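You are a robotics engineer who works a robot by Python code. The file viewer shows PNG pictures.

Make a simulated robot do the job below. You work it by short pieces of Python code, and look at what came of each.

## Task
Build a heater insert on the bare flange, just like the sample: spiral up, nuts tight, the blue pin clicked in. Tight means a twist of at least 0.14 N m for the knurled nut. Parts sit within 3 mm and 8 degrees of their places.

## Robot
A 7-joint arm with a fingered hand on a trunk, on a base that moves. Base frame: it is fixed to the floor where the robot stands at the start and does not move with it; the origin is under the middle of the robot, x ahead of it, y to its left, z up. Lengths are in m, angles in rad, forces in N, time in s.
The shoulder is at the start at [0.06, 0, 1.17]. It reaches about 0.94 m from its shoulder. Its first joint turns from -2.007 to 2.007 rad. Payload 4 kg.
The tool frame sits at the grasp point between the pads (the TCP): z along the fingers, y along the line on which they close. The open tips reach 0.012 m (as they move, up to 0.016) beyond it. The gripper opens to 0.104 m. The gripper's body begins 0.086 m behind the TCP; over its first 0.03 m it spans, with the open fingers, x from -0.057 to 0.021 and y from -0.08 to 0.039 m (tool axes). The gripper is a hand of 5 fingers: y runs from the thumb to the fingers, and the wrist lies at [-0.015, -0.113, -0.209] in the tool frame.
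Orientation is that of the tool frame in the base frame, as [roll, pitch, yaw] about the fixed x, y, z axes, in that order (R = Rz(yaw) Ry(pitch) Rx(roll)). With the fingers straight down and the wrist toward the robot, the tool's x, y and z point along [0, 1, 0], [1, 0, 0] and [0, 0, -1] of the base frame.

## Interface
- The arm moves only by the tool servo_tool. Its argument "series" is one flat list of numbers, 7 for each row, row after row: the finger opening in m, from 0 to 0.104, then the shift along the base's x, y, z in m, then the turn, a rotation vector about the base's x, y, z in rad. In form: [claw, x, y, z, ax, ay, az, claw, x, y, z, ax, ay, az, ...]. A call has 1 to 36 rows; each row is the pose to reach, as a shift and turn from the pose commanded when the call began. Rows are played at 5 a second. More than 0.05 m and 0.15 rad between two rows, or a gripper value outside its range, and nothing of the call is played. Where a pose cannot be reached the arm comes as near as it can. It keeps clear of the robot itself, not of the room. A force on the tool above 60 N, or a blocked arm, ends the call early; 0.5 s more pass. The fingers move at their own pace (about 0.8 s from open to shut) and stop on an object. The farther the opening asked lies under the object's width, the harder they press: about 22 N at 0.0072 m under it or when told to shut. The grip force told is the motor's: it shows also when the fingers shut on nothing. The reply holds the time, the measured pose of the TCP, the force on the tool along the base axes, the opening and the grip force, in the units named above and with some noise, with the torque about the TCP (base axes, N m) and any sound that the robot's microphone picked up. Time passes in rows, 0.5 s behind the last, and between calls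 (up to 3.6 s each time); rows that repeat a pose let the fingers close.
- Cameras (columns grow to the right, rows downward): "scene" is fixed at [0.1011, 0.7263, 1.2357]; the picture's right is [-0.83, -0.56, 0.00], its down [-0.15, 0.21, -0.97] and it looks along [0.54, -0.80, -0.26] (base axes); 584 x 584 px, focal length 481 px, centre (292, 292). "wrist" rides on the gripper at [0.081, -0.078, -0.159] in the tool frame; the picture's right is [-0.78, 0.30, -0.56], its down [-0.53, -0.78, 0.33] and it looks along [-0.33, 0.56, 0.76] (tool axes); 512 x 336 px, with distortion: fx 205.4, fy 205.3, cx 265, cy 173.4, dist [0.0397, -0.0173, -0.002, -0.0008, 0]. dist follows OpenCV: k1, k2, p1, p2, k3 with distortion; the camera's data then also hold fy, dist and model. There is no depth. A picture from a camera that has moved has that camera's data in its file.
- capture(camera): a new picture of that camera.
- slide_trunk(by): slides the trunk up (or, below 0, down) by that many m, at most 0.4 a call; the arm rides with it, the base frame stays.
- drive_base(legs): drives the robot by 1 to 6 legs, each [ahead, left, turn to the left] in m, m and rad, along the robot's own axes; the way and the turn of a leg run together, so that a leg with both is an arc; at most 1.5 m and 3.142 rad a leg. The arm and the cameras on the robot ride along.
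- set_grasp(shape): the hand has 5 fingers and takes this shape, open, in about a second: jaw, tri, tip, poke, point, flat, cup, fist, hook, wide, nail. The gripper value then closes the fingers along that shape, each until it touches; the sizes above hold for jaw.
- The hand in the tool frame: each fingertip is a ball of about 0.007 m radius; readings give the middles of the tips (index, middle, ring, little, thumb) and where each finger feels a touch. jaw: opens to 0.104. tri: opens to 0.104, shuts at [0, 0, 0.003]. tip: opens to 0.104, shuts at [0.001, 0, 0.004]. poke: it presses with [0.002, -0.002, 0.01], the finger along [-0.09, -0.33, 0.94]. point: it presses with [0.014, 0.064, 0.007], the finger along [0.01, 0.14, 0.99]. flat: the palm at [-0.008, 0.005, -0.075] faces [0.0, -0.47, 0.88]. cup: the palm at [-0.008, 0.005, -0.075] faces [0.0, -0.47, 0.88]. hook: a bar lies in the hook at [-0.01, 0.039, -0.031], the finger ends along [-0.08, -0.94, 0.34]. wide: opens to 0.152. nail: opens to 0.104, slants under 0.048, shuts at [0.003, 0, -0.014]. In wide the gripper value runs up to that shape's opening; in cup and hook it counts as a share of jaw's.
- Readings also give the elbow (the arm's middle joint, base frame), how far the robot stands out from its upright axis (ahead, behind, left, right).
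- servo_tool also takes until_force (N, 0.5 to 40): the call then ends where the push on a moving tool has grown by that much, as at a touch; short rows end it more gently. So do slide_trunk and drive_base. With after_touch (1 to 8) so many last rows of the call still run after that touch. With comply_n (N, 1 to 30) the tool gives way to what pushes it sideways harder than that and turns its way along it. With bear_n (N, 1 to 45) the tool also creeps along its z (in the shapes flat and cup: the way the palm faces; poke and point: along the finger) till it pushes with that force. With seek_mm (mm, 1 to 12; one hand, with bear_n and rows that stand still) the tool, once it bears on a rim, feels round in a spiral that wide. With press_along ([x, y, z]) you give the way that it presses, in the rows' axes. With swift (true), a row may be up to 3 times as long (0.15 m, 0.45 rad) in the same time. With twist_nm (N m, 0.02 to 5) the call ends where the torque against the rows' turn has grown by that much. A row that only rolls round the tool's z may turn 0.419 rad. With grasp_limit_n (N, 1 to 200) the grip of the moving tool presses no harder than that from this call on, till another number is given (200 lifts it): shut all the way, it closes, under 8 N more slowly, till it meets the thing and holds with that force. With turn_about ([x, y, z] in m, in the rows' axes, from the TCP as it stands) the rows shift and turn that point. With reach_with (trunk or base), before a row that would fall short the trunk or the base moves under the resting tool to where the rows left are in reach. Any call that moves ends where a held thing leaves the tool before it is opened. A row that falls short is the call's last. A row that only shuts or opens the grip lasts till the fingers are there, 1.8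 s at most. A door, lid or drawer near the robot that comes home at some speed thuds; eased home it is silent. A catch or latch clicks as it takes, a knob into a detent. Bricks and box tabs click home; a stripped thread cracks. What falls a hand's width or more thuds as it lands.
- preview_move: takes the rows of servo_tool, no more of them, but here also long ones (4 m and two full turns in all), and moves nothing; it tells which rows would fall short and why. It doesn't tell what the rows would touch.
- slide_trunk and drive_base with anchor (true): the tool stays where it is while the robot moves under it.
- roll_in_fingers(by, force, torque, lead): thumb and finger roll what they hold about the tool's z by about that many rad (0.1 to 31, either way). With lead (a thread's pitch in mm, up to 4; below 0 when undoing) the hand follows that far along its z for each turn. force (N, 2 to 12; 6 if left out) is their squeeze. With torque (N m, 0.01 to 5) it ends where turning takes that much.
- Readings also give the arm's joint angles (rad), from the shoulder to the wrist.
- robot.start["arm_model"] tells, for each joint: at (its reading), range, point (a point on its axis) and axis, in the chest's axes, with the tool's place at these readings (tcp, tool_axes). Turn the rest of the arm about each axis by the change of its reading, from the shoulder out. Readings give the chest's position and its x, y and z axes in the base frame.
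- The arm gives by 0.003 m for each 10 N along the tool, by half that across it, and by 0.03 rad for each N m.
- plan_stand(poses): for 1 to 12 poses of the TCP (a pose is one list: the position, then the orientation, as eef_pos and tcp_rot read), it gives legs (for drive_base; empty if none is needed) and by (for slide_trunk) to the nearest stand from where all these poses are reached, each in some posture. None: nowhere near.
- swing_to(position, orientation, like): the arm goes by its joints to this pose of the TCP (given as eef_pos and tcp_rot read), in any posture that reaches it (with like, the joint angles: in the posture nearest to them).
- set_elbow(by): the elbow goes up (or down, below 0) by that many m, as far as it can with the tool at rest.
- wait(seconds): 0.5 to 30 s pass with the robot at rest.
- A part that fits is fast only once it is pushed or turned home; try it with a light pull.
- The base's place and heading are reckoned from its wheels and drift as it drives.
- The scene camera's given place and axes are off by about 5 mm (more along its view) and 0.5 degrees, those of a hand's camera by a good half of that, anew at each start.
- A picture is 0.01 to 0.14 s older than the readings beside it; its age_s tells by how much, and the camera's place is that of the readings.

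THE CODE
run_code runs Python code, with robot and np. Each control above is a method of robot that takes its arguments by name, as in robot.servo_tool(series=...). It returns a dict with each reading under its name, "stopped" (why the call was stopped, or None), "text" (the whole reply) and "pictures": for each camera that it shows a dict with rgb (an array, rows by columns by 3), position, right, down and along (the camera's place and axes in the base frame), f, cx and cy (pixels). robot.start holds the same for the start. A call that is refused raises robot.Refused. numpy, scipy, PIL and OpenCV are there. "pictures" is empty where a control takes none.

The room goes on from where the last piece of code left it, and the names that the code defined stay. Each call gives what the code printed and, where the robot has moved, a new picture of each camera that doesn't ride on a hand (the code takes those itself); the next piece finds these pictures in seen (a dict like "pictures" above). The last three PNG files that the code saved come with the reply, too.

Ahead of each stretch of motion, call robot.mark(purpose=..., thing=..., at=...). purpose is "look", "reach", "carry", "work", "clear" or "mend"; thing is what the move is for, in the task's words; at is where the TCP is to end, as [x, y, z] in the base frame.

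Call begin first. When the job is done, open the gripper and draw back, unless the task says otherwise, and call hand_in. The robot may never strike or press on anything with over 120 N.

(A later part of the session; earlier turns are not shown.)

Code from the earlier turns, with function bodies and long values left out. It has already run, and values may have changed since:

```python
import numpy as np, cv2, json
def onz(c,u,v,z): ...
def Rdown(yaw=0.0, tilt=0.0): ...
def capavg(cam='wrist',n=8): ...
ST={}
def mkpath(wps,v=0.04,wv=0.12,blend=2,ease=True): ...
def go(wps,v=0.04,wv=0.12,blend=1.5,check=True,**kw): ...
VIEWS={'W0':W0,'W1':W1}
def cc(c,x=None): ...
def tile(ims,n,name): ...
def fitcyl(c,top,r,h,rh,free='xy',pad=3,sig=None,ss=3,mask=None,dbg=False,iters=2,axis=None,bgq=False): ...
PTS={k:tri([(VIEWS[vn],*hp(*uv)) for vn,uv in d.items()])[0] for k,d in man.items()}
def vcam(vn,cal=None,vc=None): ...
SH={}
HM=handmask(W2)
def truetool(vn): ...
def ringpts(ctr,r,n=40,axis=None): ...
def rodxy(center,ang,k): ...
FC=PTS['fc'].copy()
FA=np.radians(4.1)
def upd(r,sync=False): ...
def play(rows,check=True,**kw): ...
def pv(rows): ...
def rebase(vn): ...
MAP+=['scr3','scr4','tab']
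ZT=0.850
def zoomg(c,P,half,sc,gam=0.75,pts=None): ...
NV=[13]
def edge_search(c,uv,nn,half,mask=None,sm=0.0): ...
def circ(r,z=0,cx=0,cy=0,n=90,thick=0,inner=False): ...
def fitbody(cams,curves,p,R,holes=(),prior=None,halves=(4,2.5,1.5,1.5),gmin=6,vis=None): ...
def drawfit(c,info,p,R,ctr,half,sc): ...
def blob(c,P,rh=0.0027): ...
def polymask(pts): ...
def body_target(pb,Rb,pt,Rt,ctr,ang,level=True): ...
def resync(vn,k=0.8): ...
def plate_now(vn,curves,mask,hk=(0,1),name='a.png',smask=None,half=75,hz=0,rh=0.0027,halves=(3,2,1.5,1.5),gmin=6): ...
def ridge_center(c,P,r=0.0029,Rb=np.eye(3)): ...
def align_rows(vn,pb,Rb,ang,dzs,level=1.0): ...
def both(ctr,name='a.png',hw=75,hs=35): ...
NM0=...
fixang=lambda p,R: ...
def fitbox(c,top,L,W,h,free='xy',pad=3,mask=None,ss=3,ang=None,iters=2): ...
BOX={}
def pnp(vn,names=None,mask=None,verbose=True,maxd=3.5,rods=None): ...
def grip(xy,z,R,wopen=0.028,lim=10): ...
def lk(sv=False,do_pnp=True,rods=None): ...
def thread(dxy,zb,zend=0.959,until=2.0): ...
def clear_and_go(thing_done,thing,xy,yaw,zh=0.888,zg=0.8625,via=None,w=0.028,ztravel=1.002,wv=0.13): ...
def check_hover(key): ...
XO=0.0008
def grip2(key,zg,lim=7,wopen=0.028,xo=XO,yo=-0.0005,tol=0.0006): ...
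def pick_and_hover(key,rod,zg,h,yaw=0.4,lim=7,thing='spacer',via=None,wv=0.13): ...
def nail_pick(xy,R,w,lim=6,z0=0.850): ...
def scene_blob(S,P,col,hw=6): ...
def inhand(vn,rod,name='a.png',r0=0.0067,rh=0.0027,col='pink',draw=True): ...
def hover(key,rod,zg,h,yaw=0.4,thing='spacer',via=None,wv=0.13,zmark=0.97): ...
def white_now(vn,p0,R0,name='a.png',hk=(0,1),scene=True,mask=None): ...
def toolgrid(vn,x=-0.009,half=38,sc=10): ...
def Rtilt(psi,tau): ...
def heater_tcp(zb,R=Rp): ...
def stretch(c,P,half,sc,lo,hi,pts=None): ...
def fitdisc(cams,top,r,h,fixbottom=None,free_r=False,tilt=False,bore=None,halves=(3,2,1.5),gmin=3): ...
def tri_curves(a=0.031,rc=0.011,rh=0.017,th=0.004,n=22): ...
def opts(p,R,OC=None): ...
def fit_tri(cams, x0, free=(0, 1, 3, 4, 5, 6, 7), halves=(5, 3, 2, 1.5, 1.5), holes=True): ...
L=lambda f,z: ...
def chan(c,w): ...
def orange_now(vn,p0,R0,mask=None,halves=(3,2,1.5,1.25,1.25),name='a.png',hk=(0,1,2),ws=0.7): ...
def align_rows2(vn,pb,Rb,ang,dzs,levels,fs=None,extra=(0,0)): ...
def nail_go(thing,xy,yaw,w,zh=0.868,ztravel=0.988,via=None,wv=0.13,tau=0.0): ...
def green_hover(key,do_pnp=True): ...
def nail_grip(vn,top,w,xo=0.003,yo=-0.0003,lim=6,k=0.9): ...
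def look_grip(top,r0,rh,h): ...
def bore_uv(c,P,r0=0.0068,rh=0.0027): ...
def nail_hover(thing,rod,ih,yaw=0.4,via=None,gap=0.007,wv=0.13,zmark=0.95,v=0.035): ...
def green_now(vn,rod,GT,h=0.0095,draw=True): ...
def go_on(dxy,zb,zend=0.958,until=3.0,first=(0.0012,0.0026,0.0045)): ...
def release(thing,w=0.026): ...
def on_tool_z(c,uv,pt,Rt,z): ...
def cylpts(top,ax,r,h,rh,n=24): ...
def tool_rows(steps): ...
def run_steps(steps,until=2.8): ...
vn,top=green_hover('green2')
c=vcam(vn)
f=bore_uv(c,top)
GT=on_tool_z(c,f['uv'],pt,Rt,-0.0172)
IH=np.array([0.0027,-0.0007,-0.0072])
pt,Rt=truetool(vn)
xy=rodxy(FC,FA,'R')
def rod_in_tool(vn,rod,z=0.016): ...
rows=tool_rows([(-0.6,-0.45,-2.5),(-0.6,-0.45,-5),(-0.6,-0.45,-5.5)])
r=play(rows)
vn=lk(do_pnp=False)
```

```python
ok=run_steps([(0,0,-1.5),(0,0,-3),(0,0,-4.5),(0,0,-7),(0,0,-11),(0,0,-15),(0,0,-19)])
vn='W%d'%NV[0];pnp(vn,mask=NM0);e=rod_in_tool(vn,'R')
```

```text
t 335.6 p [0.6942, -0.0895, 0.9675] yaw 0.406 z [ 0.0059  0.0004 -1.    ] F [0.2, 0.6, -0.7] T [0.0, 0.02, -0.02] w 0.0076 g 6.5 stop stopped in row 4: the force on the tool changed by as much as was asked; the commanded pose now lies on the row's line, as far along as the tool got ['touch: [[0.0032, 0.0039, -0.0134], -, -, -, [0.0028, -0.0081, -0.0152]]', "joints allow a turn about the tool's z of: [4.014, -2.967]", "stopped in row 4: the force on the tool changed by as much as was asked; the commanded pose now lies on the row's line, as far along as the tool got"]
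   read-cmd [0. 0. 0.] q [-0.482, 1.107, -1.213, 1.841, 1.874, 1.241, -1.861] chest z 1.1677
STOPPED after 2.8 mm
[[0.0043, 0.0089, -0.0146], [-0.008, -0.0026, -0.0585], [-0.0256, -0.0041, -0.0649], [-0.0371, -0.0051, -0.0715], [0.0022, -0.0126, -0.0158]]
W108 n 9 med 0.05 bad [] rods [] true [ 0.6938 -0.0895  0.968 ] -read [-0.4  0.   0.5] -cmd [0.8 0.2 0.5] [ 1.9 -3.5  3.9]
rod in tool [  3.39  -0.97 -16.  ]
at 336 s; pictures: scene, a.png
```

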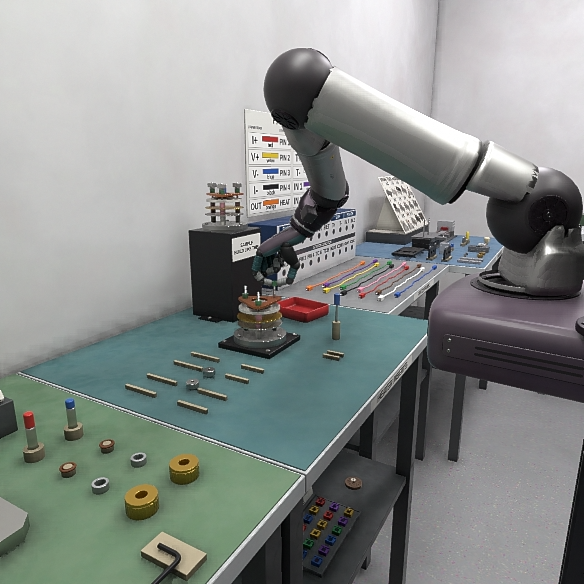

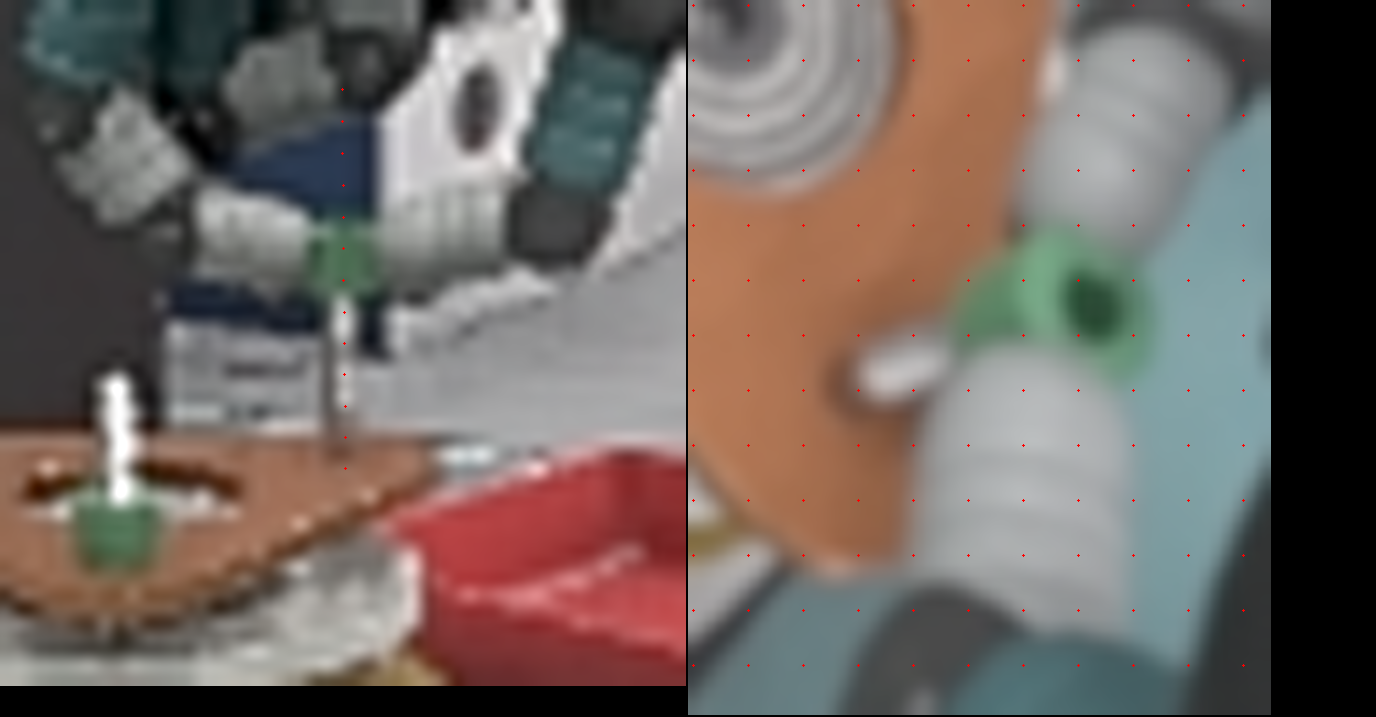

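```python
VIEWS[vn]['S']=capavg('scene',24)
def cmp_views(vns,rod,r0=0.0065,h=0.0095,z=-0.017):
    ims=[];ims2=[]
    for v_ in vns:
        c_=vcam(v_);p1,R1=truetool(v_);f_=bore_uv(c_,p1+R1@GT);tl=on_tool_z(c_,f_['uv'],p1,R1,z);print(v_,f_['uv'].round(2),(tl*1e3).round(2),(np.array(VIEWS[v_]['tips'])[[0,4]]*1e3).tolist());rod_in_tool(v_,rod)
        P=p1+R1@[0.0025,-0.001,-0.010];xy=rodxy(FC,FA,rod)
        ims.append(stretch(c_,P,17,15,30,220,pts=np.vstack([cylpts(p1+R1@[0.0025,-0.001,z],-R1[:,2],r0,h,0.0027),np.c_[np.tile(xy,(11,1)),np.linspace(.945,.975,11)]])))
        if 'S' in VIEWS[v_]: ims2.append(stretch(cc(VIEWS[v_]['S']),np.r_[xy,0.975],9,27,20,220,pts=np.c_[np.tile(xy,(11,1)),np.linspace(.945,.995,11)]))
    tile(ims+ims2,len(vns),'a.png')
cmp_views(['W106','W107','W108'],'R')
```

```text
W106 [268.47 207.53] [  2.02  -0.87 -17.  ] [[4.7, 9.799999999999999, -13.799999999999999], [3.1, -12.5, -15.6]]
rod in tool [  1.91  -1.32 -16.01]
W107 [268.46 207.52] [  2.03  -0.86 -17.  ] [[4.7, 9.799999999999999, -13.799999999999999], [3.1, -12.5, -15.6]]
rod in tool [  2.95  -0.61 -16.01]
W108 [268.36 207.5 ] [  2.12  -0.89 -17.  ] [[4.3, 8.9, -14.6], [2.2, -12.6, -15.8]]
rod in tool [  3.39  -0.97 -16.  ]
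at 336 s; pictures: a.png
```

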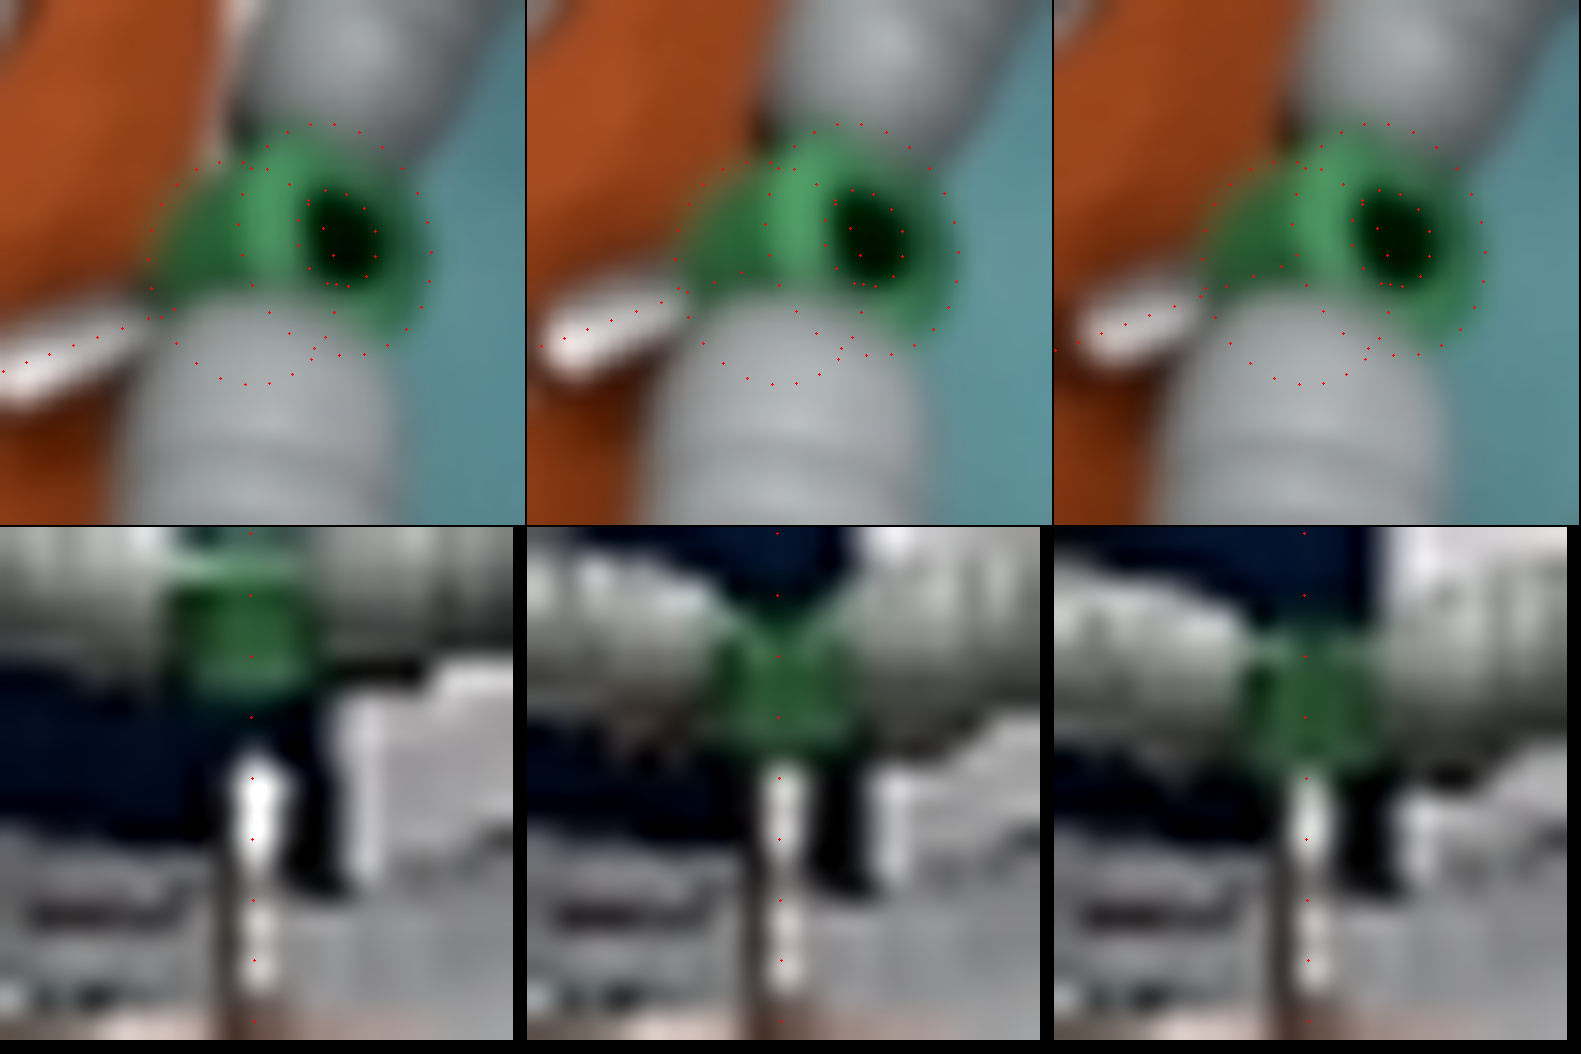

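```python
r=play(tool_rows([(0.3,0,1.2),(0.75,-0.1,1.2),(0.75,-0.1,0.8)]))
vn=lk(do_pnp=False);pnp(vn,mask=NM0);VIEWS[vn]['S']=capavg('scene',24)
cmp_views(['W107','W108',vn],'R')
```

```text
t 336.3 p [0.6929, -0.0885, 0.9669] yaw 0.406 z [ 0.0059  0.0004 -1.    ] F [0.2, 0.0, 0.4] T [0.0, -0.02, -0.01] w 0.0077 g 6.0 stop None ['touch: [[0.0032, 0.0039, -0.0129], -, -, -, [0.0031, -0.0082, -0.0151]]', "joints allow a turn about the tool's z of: [4.014, -2.967]"]
   read-cmd [ 0.2  0.6 -1.4] q [-0.485, 1.105, -1.215, 1.845, 1.874, 1.239, -1.861] chest z 1.1677
W109 n 9 med 0.09 bad ['nut1'] rods [] true [ 0.6933 -0.0885  0.9683] -read [ 0.4 -0.   1.4] -cmd [0.7 0.5 0. ] [ 1.7 -4.3  3.3]
W107 [268.46 207.52] [  2.03  -0.86 -17.  ] [[4.7, 9.799999999999999, -13.799999999999999], [3.1, -12.5, -15.6]]
rod in tool [  2.95  -0.61 -16.01]
W108 [268.36 207.5 ] [  2.12  -0.89 -17.  ] [[4.3, 8.9, -14.6], [2.2, -12.6, -15.8]]
rod in tool [  3.39  -0.97 -16.  ]
W109 [267.9  207.64] [  2.5   -1.23 -17.  ] [[4.3, 8.9, -14.6], [2.2, -12.6, -15.8]]
rod in tool [  2.35  -0.9  -16.  ]
at 336 s; pictures: scene, a.png
```

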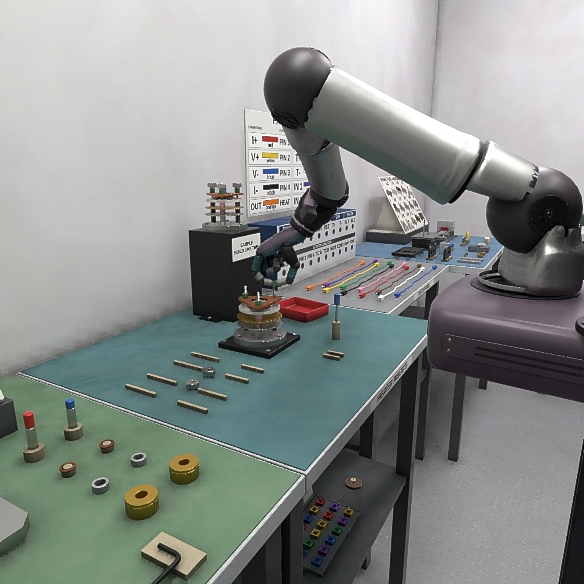

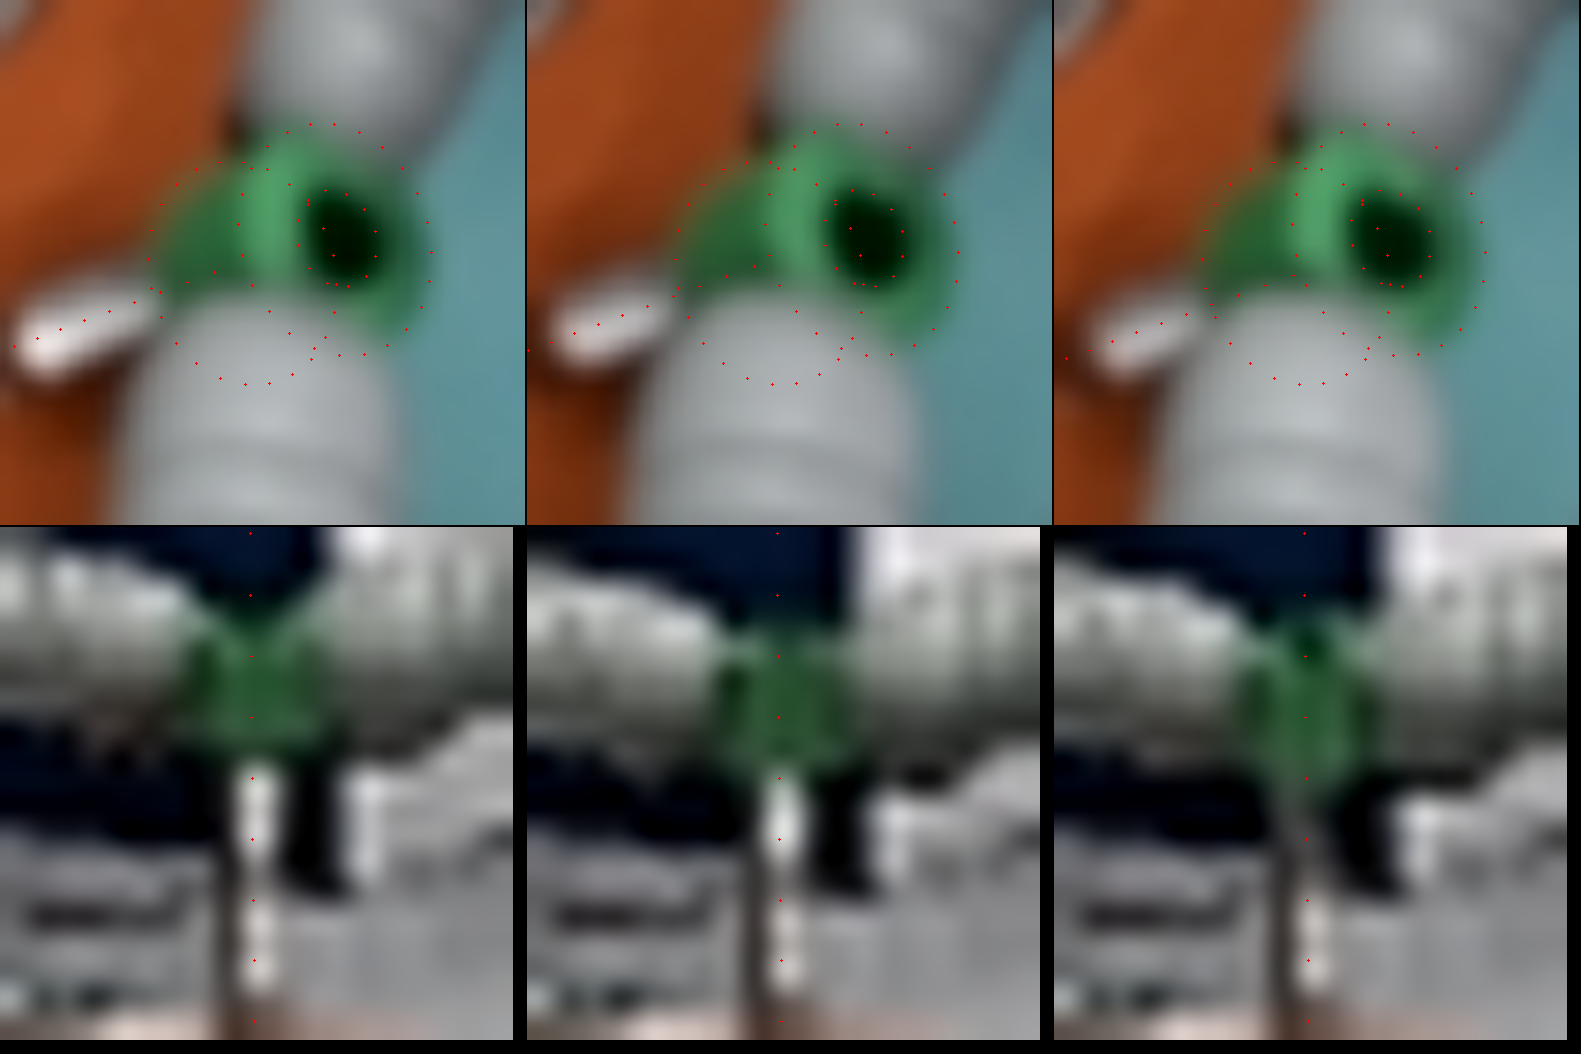

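```python
ok=run_steps([(0,0,-1),(0,0,-2),(0,0,-3.2),(0,0,-4.6),(0,0,-6.5),(0,0,-9.5),(0,0,-13),(0,0,-17)],until=3.2)
vn='W%d'%NV[0];pnp(vn,mask=NM0);e=rod_in_tool(vn,'R')
```

```text
t 337.7 p [0.6927, -0.0885, 0.9664] yaw 0.406 z [ 0.0059  0.0004 -1.    ] F [1.5, 0.1, 1.5] T [-0.01, 0.01, 0.0] w 0.0077 g 5.7 stop stopped in row 4: the force on the tool changed by as much as was asked; the commanded pose now lies on the row's line, as far along as the tool got ['touch: [[0.0036, 0.0038, -0.0131], -, -, -, [0.0029, -0.0082, -0.0156]]', "joints allow a turn about the tool's z of: [4.014, -2.967]", "stopped in row 4: the force on the tool changed by as much as was asked; the commanded pose now lies on the row's line, as far along as the tool got"]
   read-cmd [0. 0. 0.] q [-0.485, 1.103, -1.211, 1.845, 1.874, 1.239, -1.862] chest z 1.1677
STOPPED after 1.9 mm
[[0.0043, 0.0089, -0.0146], [-0.008, -0.0026, -0.0585], [-0.0256, -0.0041, -0.0649], [-0.0371, -0.0051, -0.0715], [0.0022, -0.0126, -0.0158]]
W110 n 9 med 0.12 bad [] rods [] true [ 0.6934 -0.0884  0.9678] -read [0.7 0.1 1.4] -cmd [0.8 0.7 1.4] [ 1.4 -3.9  3.9]
rod in tool [  2.22  -1.05 -16.  ]
at 338 s; pictures: scene, a.png
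```

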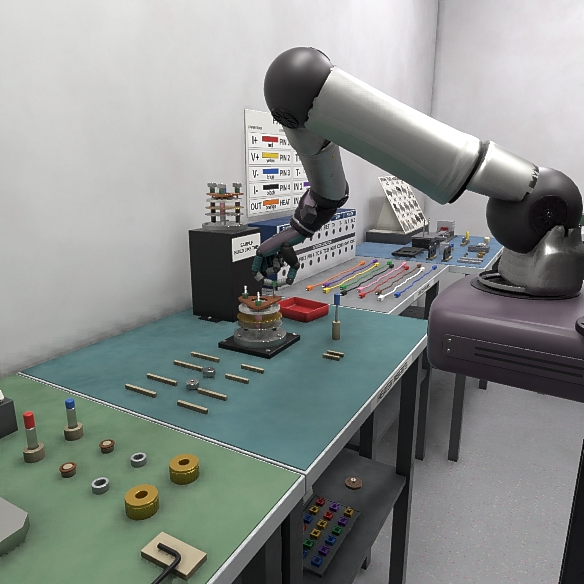

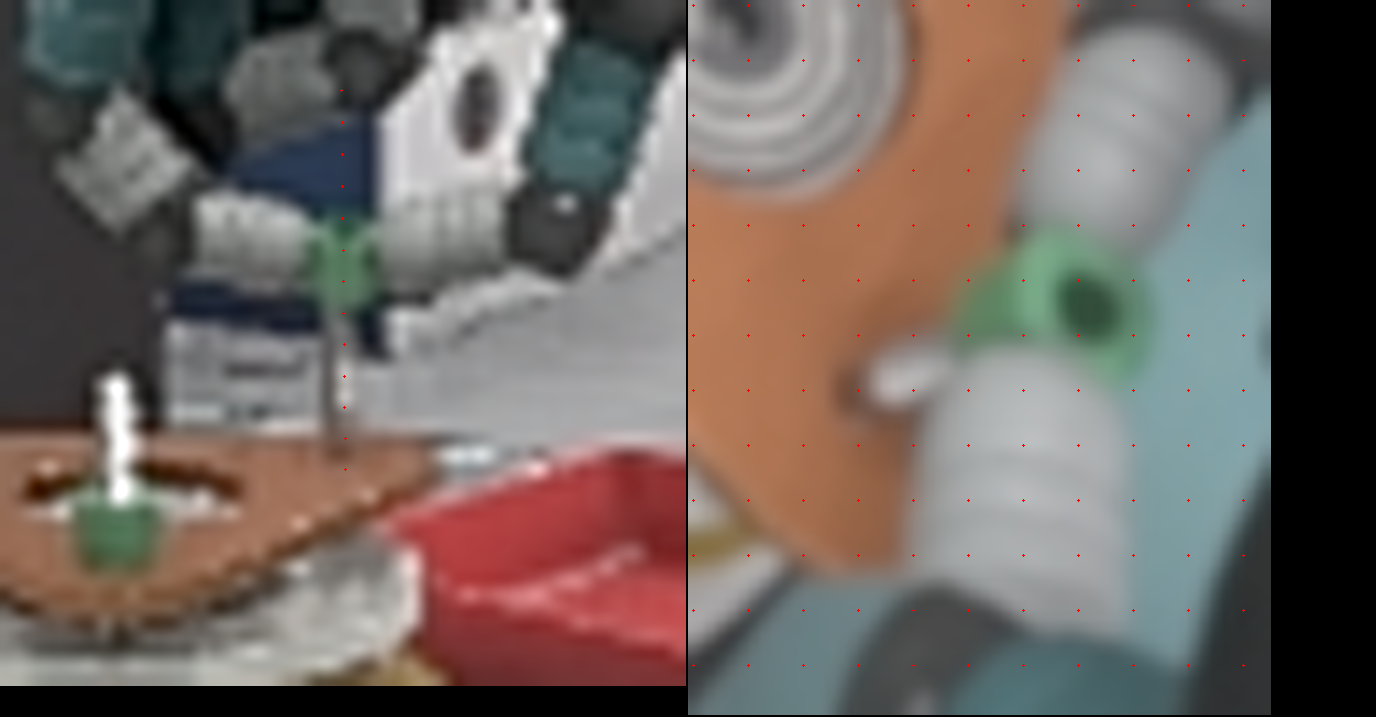

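```python
ok=run_steps([(0,0.6,1.5),(0,0.9,1.2),(0,0.9,0),(0,0.9,-1.2),(-0.2,0.9,-2.6),(-0.3,0.9,-4.5),(-0.3,0.9,-7.5),(-0.3,0.9,-11.5),(-0.3,0.9,-15.5)],until=3.2)
vn='W%d'%NV[0];pnp(vn,mask=NM0);e=rod_in_tool(vn,'R')
```

```text
t 339.9 p [0.6934, -0.0882, 0.9521] yaw 0.404 z [ 0.0059  0.0004 -1.    ] F [1.1, 0.9, 0.9] T [-0.01, 0.03, 0.03] w 0.0076 g 5.2 stop None ['touch: [[0.0026, 0.0037, -0.0128], -, -, -, [0.0031, -0.0081, -0.0148]]', "joints allow a turn about the tool's z of: [1.047, -2.967]"]
   read-cmd [-0.2  0.8  1.2] q [-0.469, 1.126, -1.178, 1.843, 1.904, 1.223, -1.887] chest z 1.1677
[[0.0043, 0.0089, -0.0146], [-0.008, -0.0026, -0.0585], [-0.0256, -0.0041, -0.0649], [-0.0371, -0.0051, -0.0715], [0.0022, -0.0126, -0.0158]]
W111 n 7 med 0.09 bad [] rods [] true [ 0.6938 -0.0883  0.9526] -read [ 0.4 -0.1  0.5] -cmd [0.2 0.7 1.7] [ 0.7 -4.5  3.2]
rod in tool [  2.25  -1.39 -16.01]
at 340 s; pictures: scene, a.png
```

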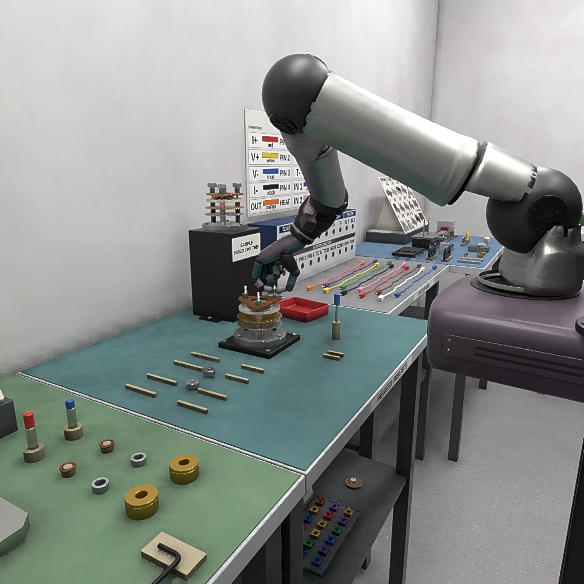

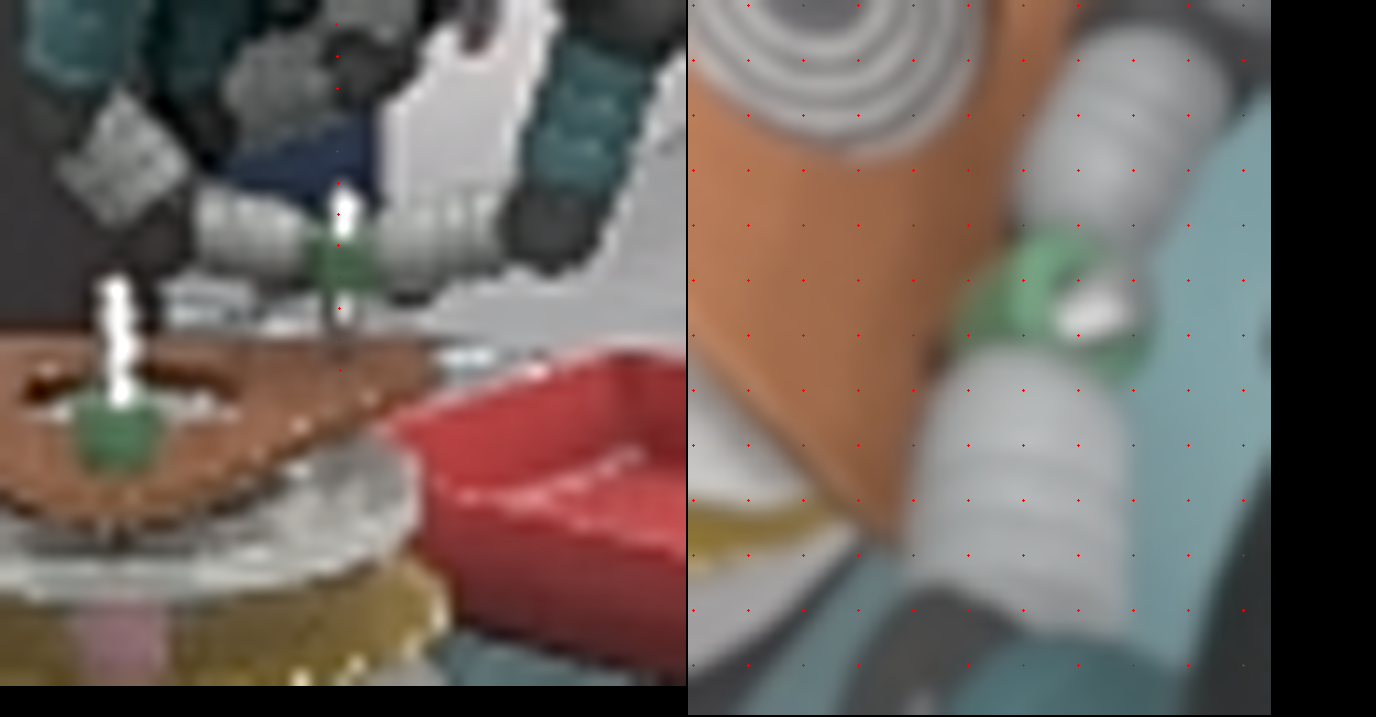

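```python
release('green spacer',0.024)
p=ST['p'].copy()
go([(np.r_[p[:2],0.992],None,0.03,0.022),(np.r_[p[0]-0.002,p[1]+0.012,1.004],None,0.05,0.02)],blend=1)
N1=PTS['nut1'].copy()
robot.mark(purpose='reach',thing='knurled nut',at=[float(N1[0]),float(N1[1]),0.863])
upd(robot.set_grasp(shape='tip'));ST['w']=0.104
for k in BOX: print(k,PTS[k].round(4),BOX[k])
Rn=Rdown(0.4);t=np.r_[N1[:2]-(Rn@[0.0005,-0.0005,0])[:2],0.890]
rows=mkpath([(np.r_[0.686,0.06,1.0],Rn,0.06),(t+[0,0,0.04],Rn,0.04),(t,Rn,0.038,0.02),(t,Rn,0.038)],0.04,0.13,1.5)
r=play(rows);print(r['fingertips'])
vn=lk(sv=True,do_pnp=False);pnp(vn,mask=HM,names=[k for k in MAP+list(BOX) if k!='nut1'])
c=vcam(vn);S=capavg('scene',24);cs=cc(S);VIEWS[vn]['S']=S
pts=np.vstack([ringpts(N1,0.012),ringpts(N1,0.002,10),ringpts(N1-[0,0,0.007],0.012)])
tile([zoomg(c,N1,24,15,pts=pts),zoomg(cs,N1+[0,0.025,0],22,16,pts=pts[::2]),zoomg(cs,np.r_[FC[:2],0.95],24,15)],3,'a.png')
```

```text
t 341.4 p [0.6946, -0.0881, 0.9541] yaw 0.404 z [ 0.0059  0.0004 -1.    ] F [-0.9, -0.6, -0.2] T [-0.02, -0.01, -0.01] w 0.0251 g 0.2 stop None ["joints allow a turn about the tool's z of: [1.047, -2.967]"]
   read-cmd [1.  0.9 0.2] q [-0.471, 1.121, -1.182, 1.843, 1.901, 1.223, -1.883] chest z 1.1677
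t 342.7 p [0.6918, -0.0762, 1.005] yaw 0.406 z [ 0.0059  0.0004 -1.    ] F [0.4, 0.0, 1.1] T [0.01, 0.02, 0.0] w 0.0503 g 0.0 stop None ["joints allow a turn about the tool's z of: [4.014, -1.92]"]
   read-cmd [0.2 0.8 1. ] q [-0.548, 1.026, -1.278, 1.855, 1.787, 1.239, -1.789] chest z 1.1674
D1 [0.7479 0.0737 0.8575] (0.07, 0.006, 0.007)
D2 [0.7443 0.1235 0.8576] (0.07, 0.006, 0.007)
D3 [0.7398 0.1944 0.856 ] (0.07, 0.006, 0.007)
D5 [0.6334 0.0653 0.8575] (0.05, 0.006, 0.007)
D6 [0.6297 0.1152 0.8575] (0.05, 0.006, 0.007)
D9 [ 0.5378 -0.067   0.8575] (0.036, 0.006, 0.007)
D10 [ 0.5394 -0.0869  0.8574] (0.036, 0.006, 0.007)
t 346.6 p [0.6838, 0.1291, 0.8905] yaw 0.406 z [ 0.0059  0.0004 -1.    ] F [0.5, 0.2, 0.4] T [0.02, -0.03, 0.01] w 0.0393 g 0.1 stop None ["joints allow a turn about the tool's z of: [0.698, -2.269]"]
   read-cmd [-0.6  0.4  0.5] q [-1.002, 1.225, -1.079, 1.927, 2.175, 0.906, -1.662] chest z 1.1678
[[0.001, 0.0256, 0.004], [-0.0087, -0.0044, -0.0468], [-0.0253, -0.0066, -0.0556], [-0.0364, -0.0079, -0.0623], [0.0001, -0.0263, 0.0029]]
W112 n 2 med 0.08 bad [] rods [] true [0.6841 0.1296 0.8907] -read [0.3 0.5 0.2] -cmd [-0.3  0.8  0.7] [ 0.9 -3.3  8.9]
at 347 s; pictures: scene, w.png
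```

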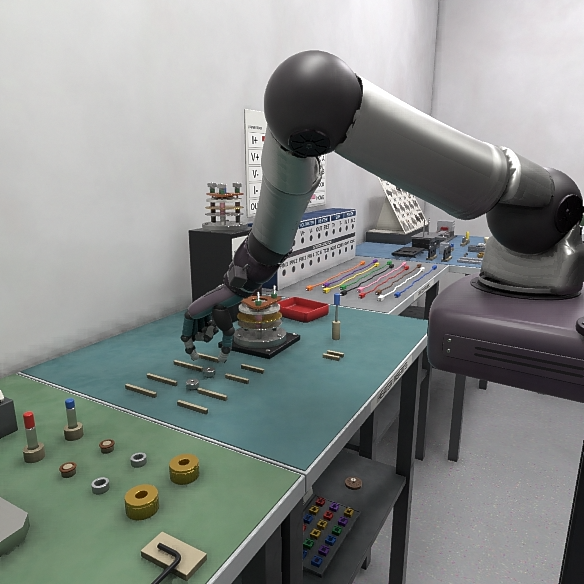

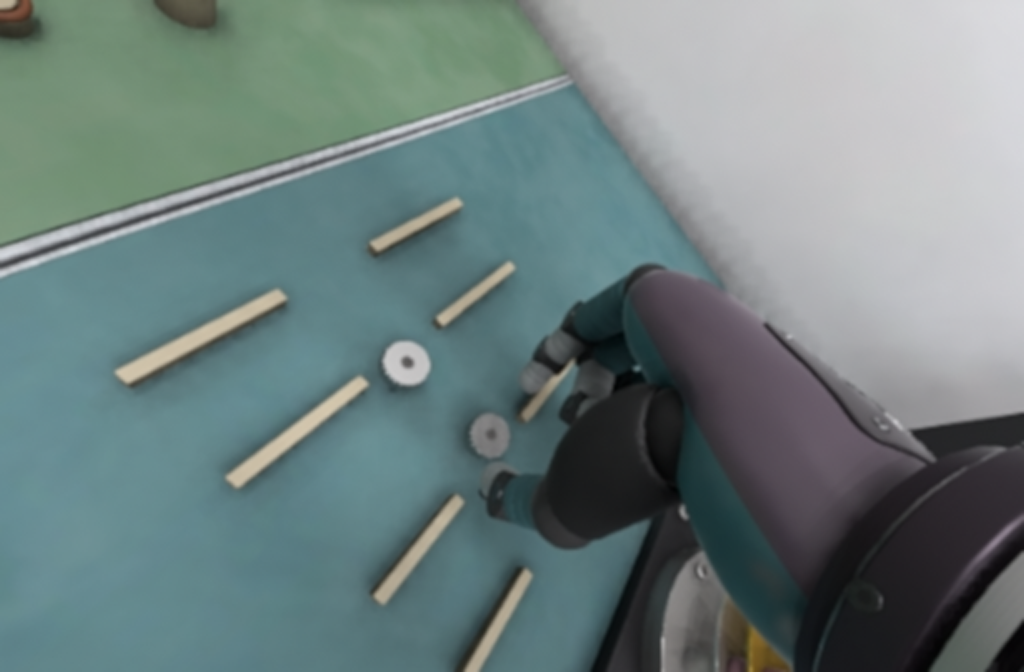

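```python
f=fitcyl(c,N1,0.012,0.007,0.003,mask=HM,iters=3);f2=fitcyl(c,f['top'],0.012,0.007,0.003,mask=HM,iters=2,free='xyrhH');print(f['top'],f['rms'],[round(float(f2[k]),4) for k in 'xyrhH'])
g=fitcyl(c,np.array([0.678,0.181,0.863]),0.012,0.007,0.003,mask=HM,iters=4);g2=fitcyl(c,g['top'],0.012,0.007,0.003,mask=HM,iters=2,free='xyrhH');print(g['top'],g['rms'],[round(float(g2[k]),4) for k in 'xyrhH'])
N1=f['top'];N2=g['top']
pts=np.vstack([ringpts(N,0.012) for N in (N1,N2)]+[ringpts(N,0.003,10) for N in (N1,N2)]+[ringpts(np.r_[N[:2],ZT],0.008) for N in (N1,N2)])
tile([zoomg(c,N1,22,16,pts=pts),zoomg(c,N2,22,16,pts=pts),zoomg(cs,N1+[0,0.025,0],22,16),zoomg(cs,np.r_[FC[:2],0.95],24,15)],2,'a.png')
print('dowel ends',onz(c,181,192,0.857),onz(c,220,162,0.857),onz(c,229,250,0.857),onz(c,262,209,0.857))
```

```text
[0.6842 0.1293 0.8632] 6.060171009830779 [0.6839, 0.1296, 0.0112, 0.0099, 0.0029]
[0.6731 0.1826 0.863 ] 13.978132374375615 [0.6727, 0.1826, 0.011, 0.0129, 0.003]
dowel ends [0.6522 0.1859 0.857 ] [0.7039 0.1896 0.857 ] [0.6533 0.1166 0.857 ] [0.71  0.121 0.857]
at 347 s; pictures: a.png
```

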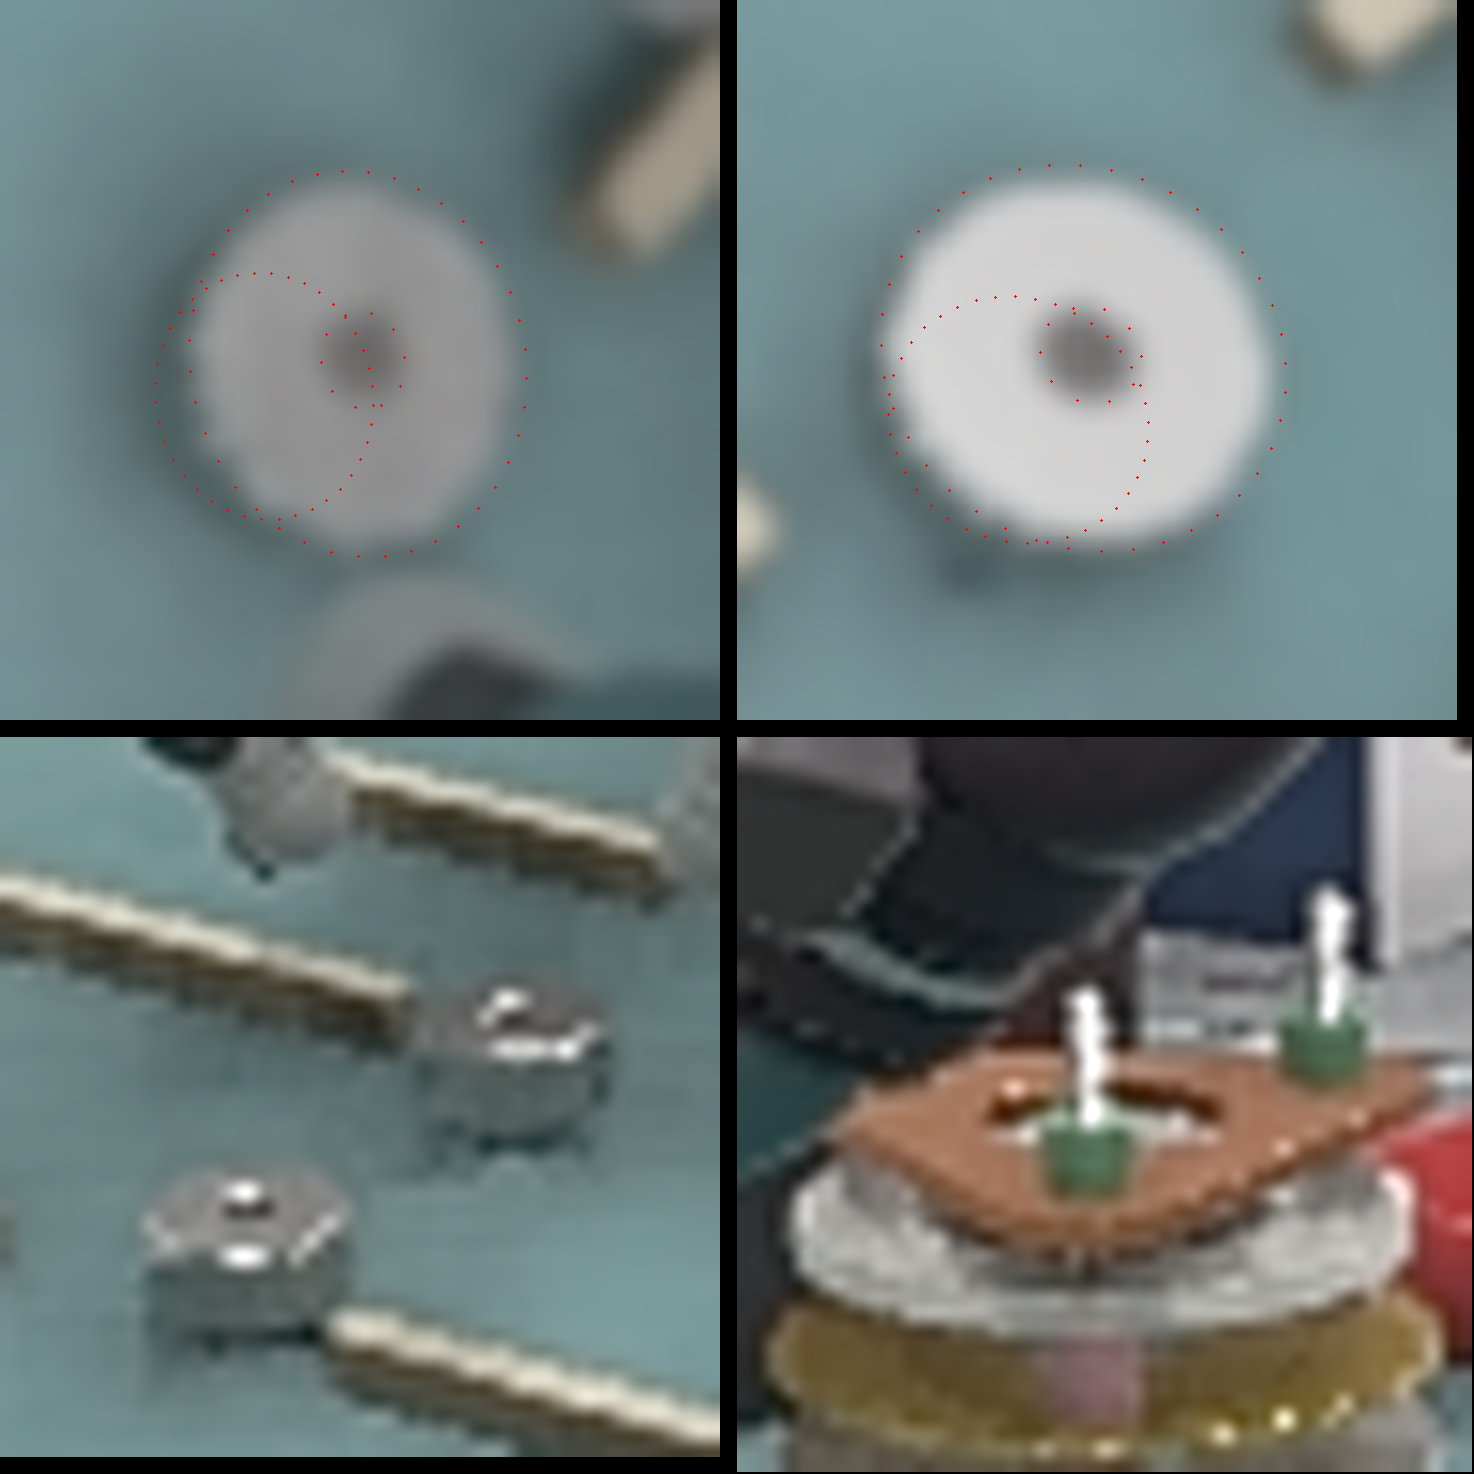

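```python
PTS['nut1']=N1;PTS['nut2']=N2;SH['nut1']=SH['nut2']=(0.0114,0.008,0.003)
if 'nut1' in MAP: MAP.remove('nut1')
print(XO)
def nut_top(vn,guess):
    c=vcam(vn);f=fitcyl(c,guess,0.0112,0,0.003,pad=1,iters=3,mask=None);b=fitcyl(c,f['top'],0.0028,0,0,pad=3,iters=3);return f,b
resync(vn,0.6)
Rn=Rdown(0.9);t=np.r_[N1[:2]-(Rn@[0.0006,-0.0005,0])[:2],0.8628]
rows=mkpath([(t+[0,0,0.020],Rn,0.034,0.02),(t,Rn,0.034,0.010)],0.02,0.13,1)
r=play(rows);print(r['fingertips'],r.get('touch'))
vn=lk(do_pnp=False);pnp(vn,mask=HM);pt,Rt=truetool(vn);c=vcam(vn)
f,b=nut_top(vn,N1);print('in tool',Rt.T@(f['top']-pt)*1e3,Rt.T@(b['top']-pt)*1e3,f['uv'],b['uv'])
S=capavg('scene',12);cs=cc(S);VIEWS[vn]['S']=S
pts=np.vstack([ringpts(f['top'],0.0115),ringpts(f['top'],0.003,10)])
tile([zoomg(c,N1,30,12,pts=pts),zoomg(cs,N1,22,16,pts=pts[::2])],2,'a.png')
```

```text
0.0008
t 348.4 p [0.6837, 0.1306, 0.8626] yaw 0.905 z [ 0.0013  0.0048 -1.    ] F [-0.7, 0.4, 0.0] T [-0.01, 0.01, -0.03] w 0.0348 g 0.1 stop None ["joints allow a turn about the tool's z of: [6.283, -1.745]"]
   read-cmd [-1.2  1.2 -0.2] q [-0.833, 1.319, -1.052, 1.782, 2.089, 1.237, -2.044] chest z 1.1681
[[0.0, 0.0248, 0.0039], [-0.0087, -0.0044, -0.0468], [-0.0253, -0.0066, -0.0556], [-0.0364, -0.0079, -0.0623], [-0.0002, -0.025, 0.0027]] None
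W113 n 2 med 0.04 bad [] rods [] true [0.6842 0.1291 0.8632] -read [ 0.5 -1.5  0.6] -cmd [-0.8 -0.2  0.4] [ 2.7 -1.8  0.5]
in tool [ 0.8733 -0.6417  0.0057] [-0.02   -0.4769  0.006 ] [258.7879 211.7809] [259.6243 212.0855]
at 348 s; pictures: scene, a.png
```

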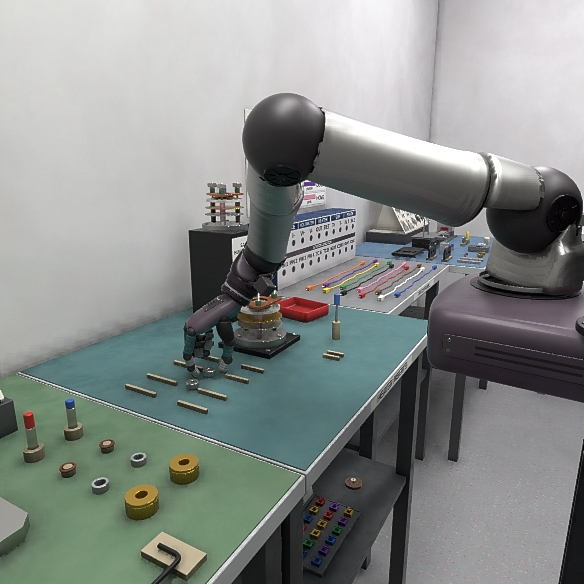

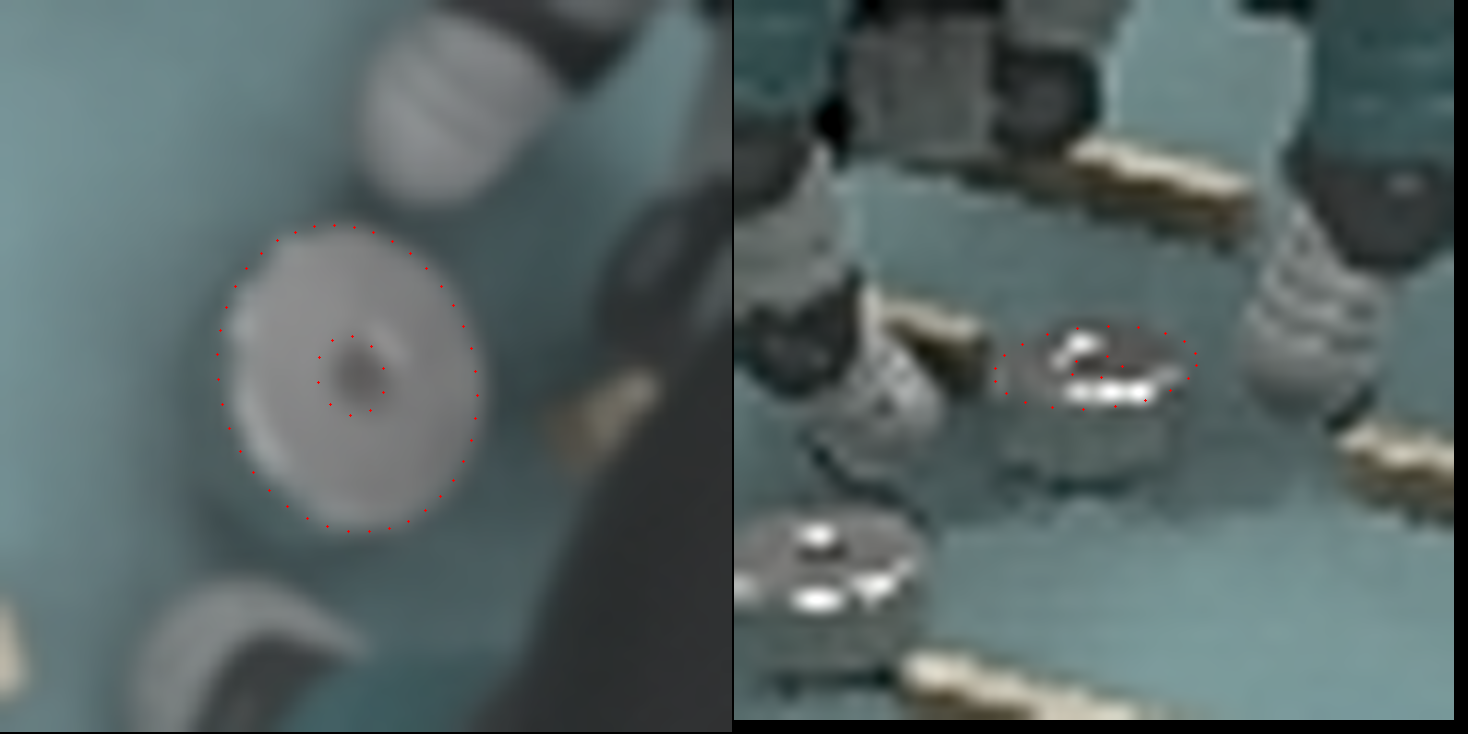

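```python
p=ST['p'].copy()
r=play([(p,Rn,0.0)],grasp_limit_n=8);print(r['fingertips'],r.get('touch'))
assert r['gripper_width']>0.015
vg=lk(do_pnp=False);pnp(vg,mask=HM);pt,Rt=truetool(vg);f,b=nut_top(vg,N1);NT=Rt.T@((f['top']+b['top'])/2-pt);print('in tool',NT*1e3,f['uv'],b['uv'])
IH=NT+[0,0,0.0132]
rows=nail_hover('knurled nut','L',IH,yaw=0.5,via=[(np.r_[0.685,0.105,0.96],Rdown(0.72),0.0),(np.r_[0.686,0.06,1.005],Rdown(0.58),0.0)],gap=0.006,zmark=0.985)
for r_ in rows: print(r_[0].round(4),round(float(np.arctan2(r_[1][1,1],r_[1][0,1])),2))
pv(rows)
```

```text
t 349.8 p [0.6839, 0.1306, 0.8625] yaw 0.905 z [-0.0001  0.0047 -1.    ] F [-0.4, 0.4, -0.3] T [0.0, -0.01, -0.01] w 0.0179 g 8.0 stop None ['mean force: [-0.02, -0.01, 0.03]', 'touch: [[0.0005, 0.0095, 0.0033], -, -, -, [-0.0001, -0.0094, 0.0026]]', "joints allow a turn about the tool's z of: [6.283, -1.745]"]
   read-cmd [-1.   1.2 -0.3] q [-0.833, 1.319, -1.051, 1.782, 2.089, 1.237, -2.044] chest z 1.1681
[[0.001, 0.0149, 0.0031], [-0.0088, -0.0039, -0.05], [-0.0244, -0.0071, -0.0573], [-0.0361, -0.0085, -0.0648], [-0.0001, -0.015, 0.0025]] [[0.0005, 0.0095, 0.0033], None, None, None, [-0.0001, -0.0094, 0.0026]]
W114 n 2 med 0.03 bad [] rods [] true [0.6845 0.1295 0.8629] -read [ 0.6 -1.1  0.4] -cmd [-0.5  0.1  0.1] [ 3.  -1.   1.1]
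in tool [ 0.4263 -0.9383 -0.2647] [258.7134 212.5661] [259.7559 211.9338]
[0.6849 0.1294 0.8653] 0.9
[0.6849 0.1294 0.8727] 0.9
[0.6849 0.1284 0.8876] 0.89
[0.685  0.1218 0.9134] 0.84
[0.685  0.1102 0.9439] 0.76
[0.6853 0.093  0.9711] 0.68
[0.6858 0.0697 0.9935] 0.61
[0.6864 0.0412 1.0043] 0.56
[0.6872 0.0087 1.0049] 0.53
[ 0.6877 -0.0147  1.0019] 0.5
[ 0.6879 -0.0231  0.9972] 0.5
[ 0.6879 -0.0245  0.9959] 0.5
12 every row is in reach
fingertips at the last pose, as now bent (base frame): [[0.701, -0.016, 0.993], [0.688, -0.035, 1.046], [0.693, -0.05, 1.054], [0.698, -0.06, 1.06], [0.674, -0.032, 0.993]]
at 350 s; pictures: scene
```

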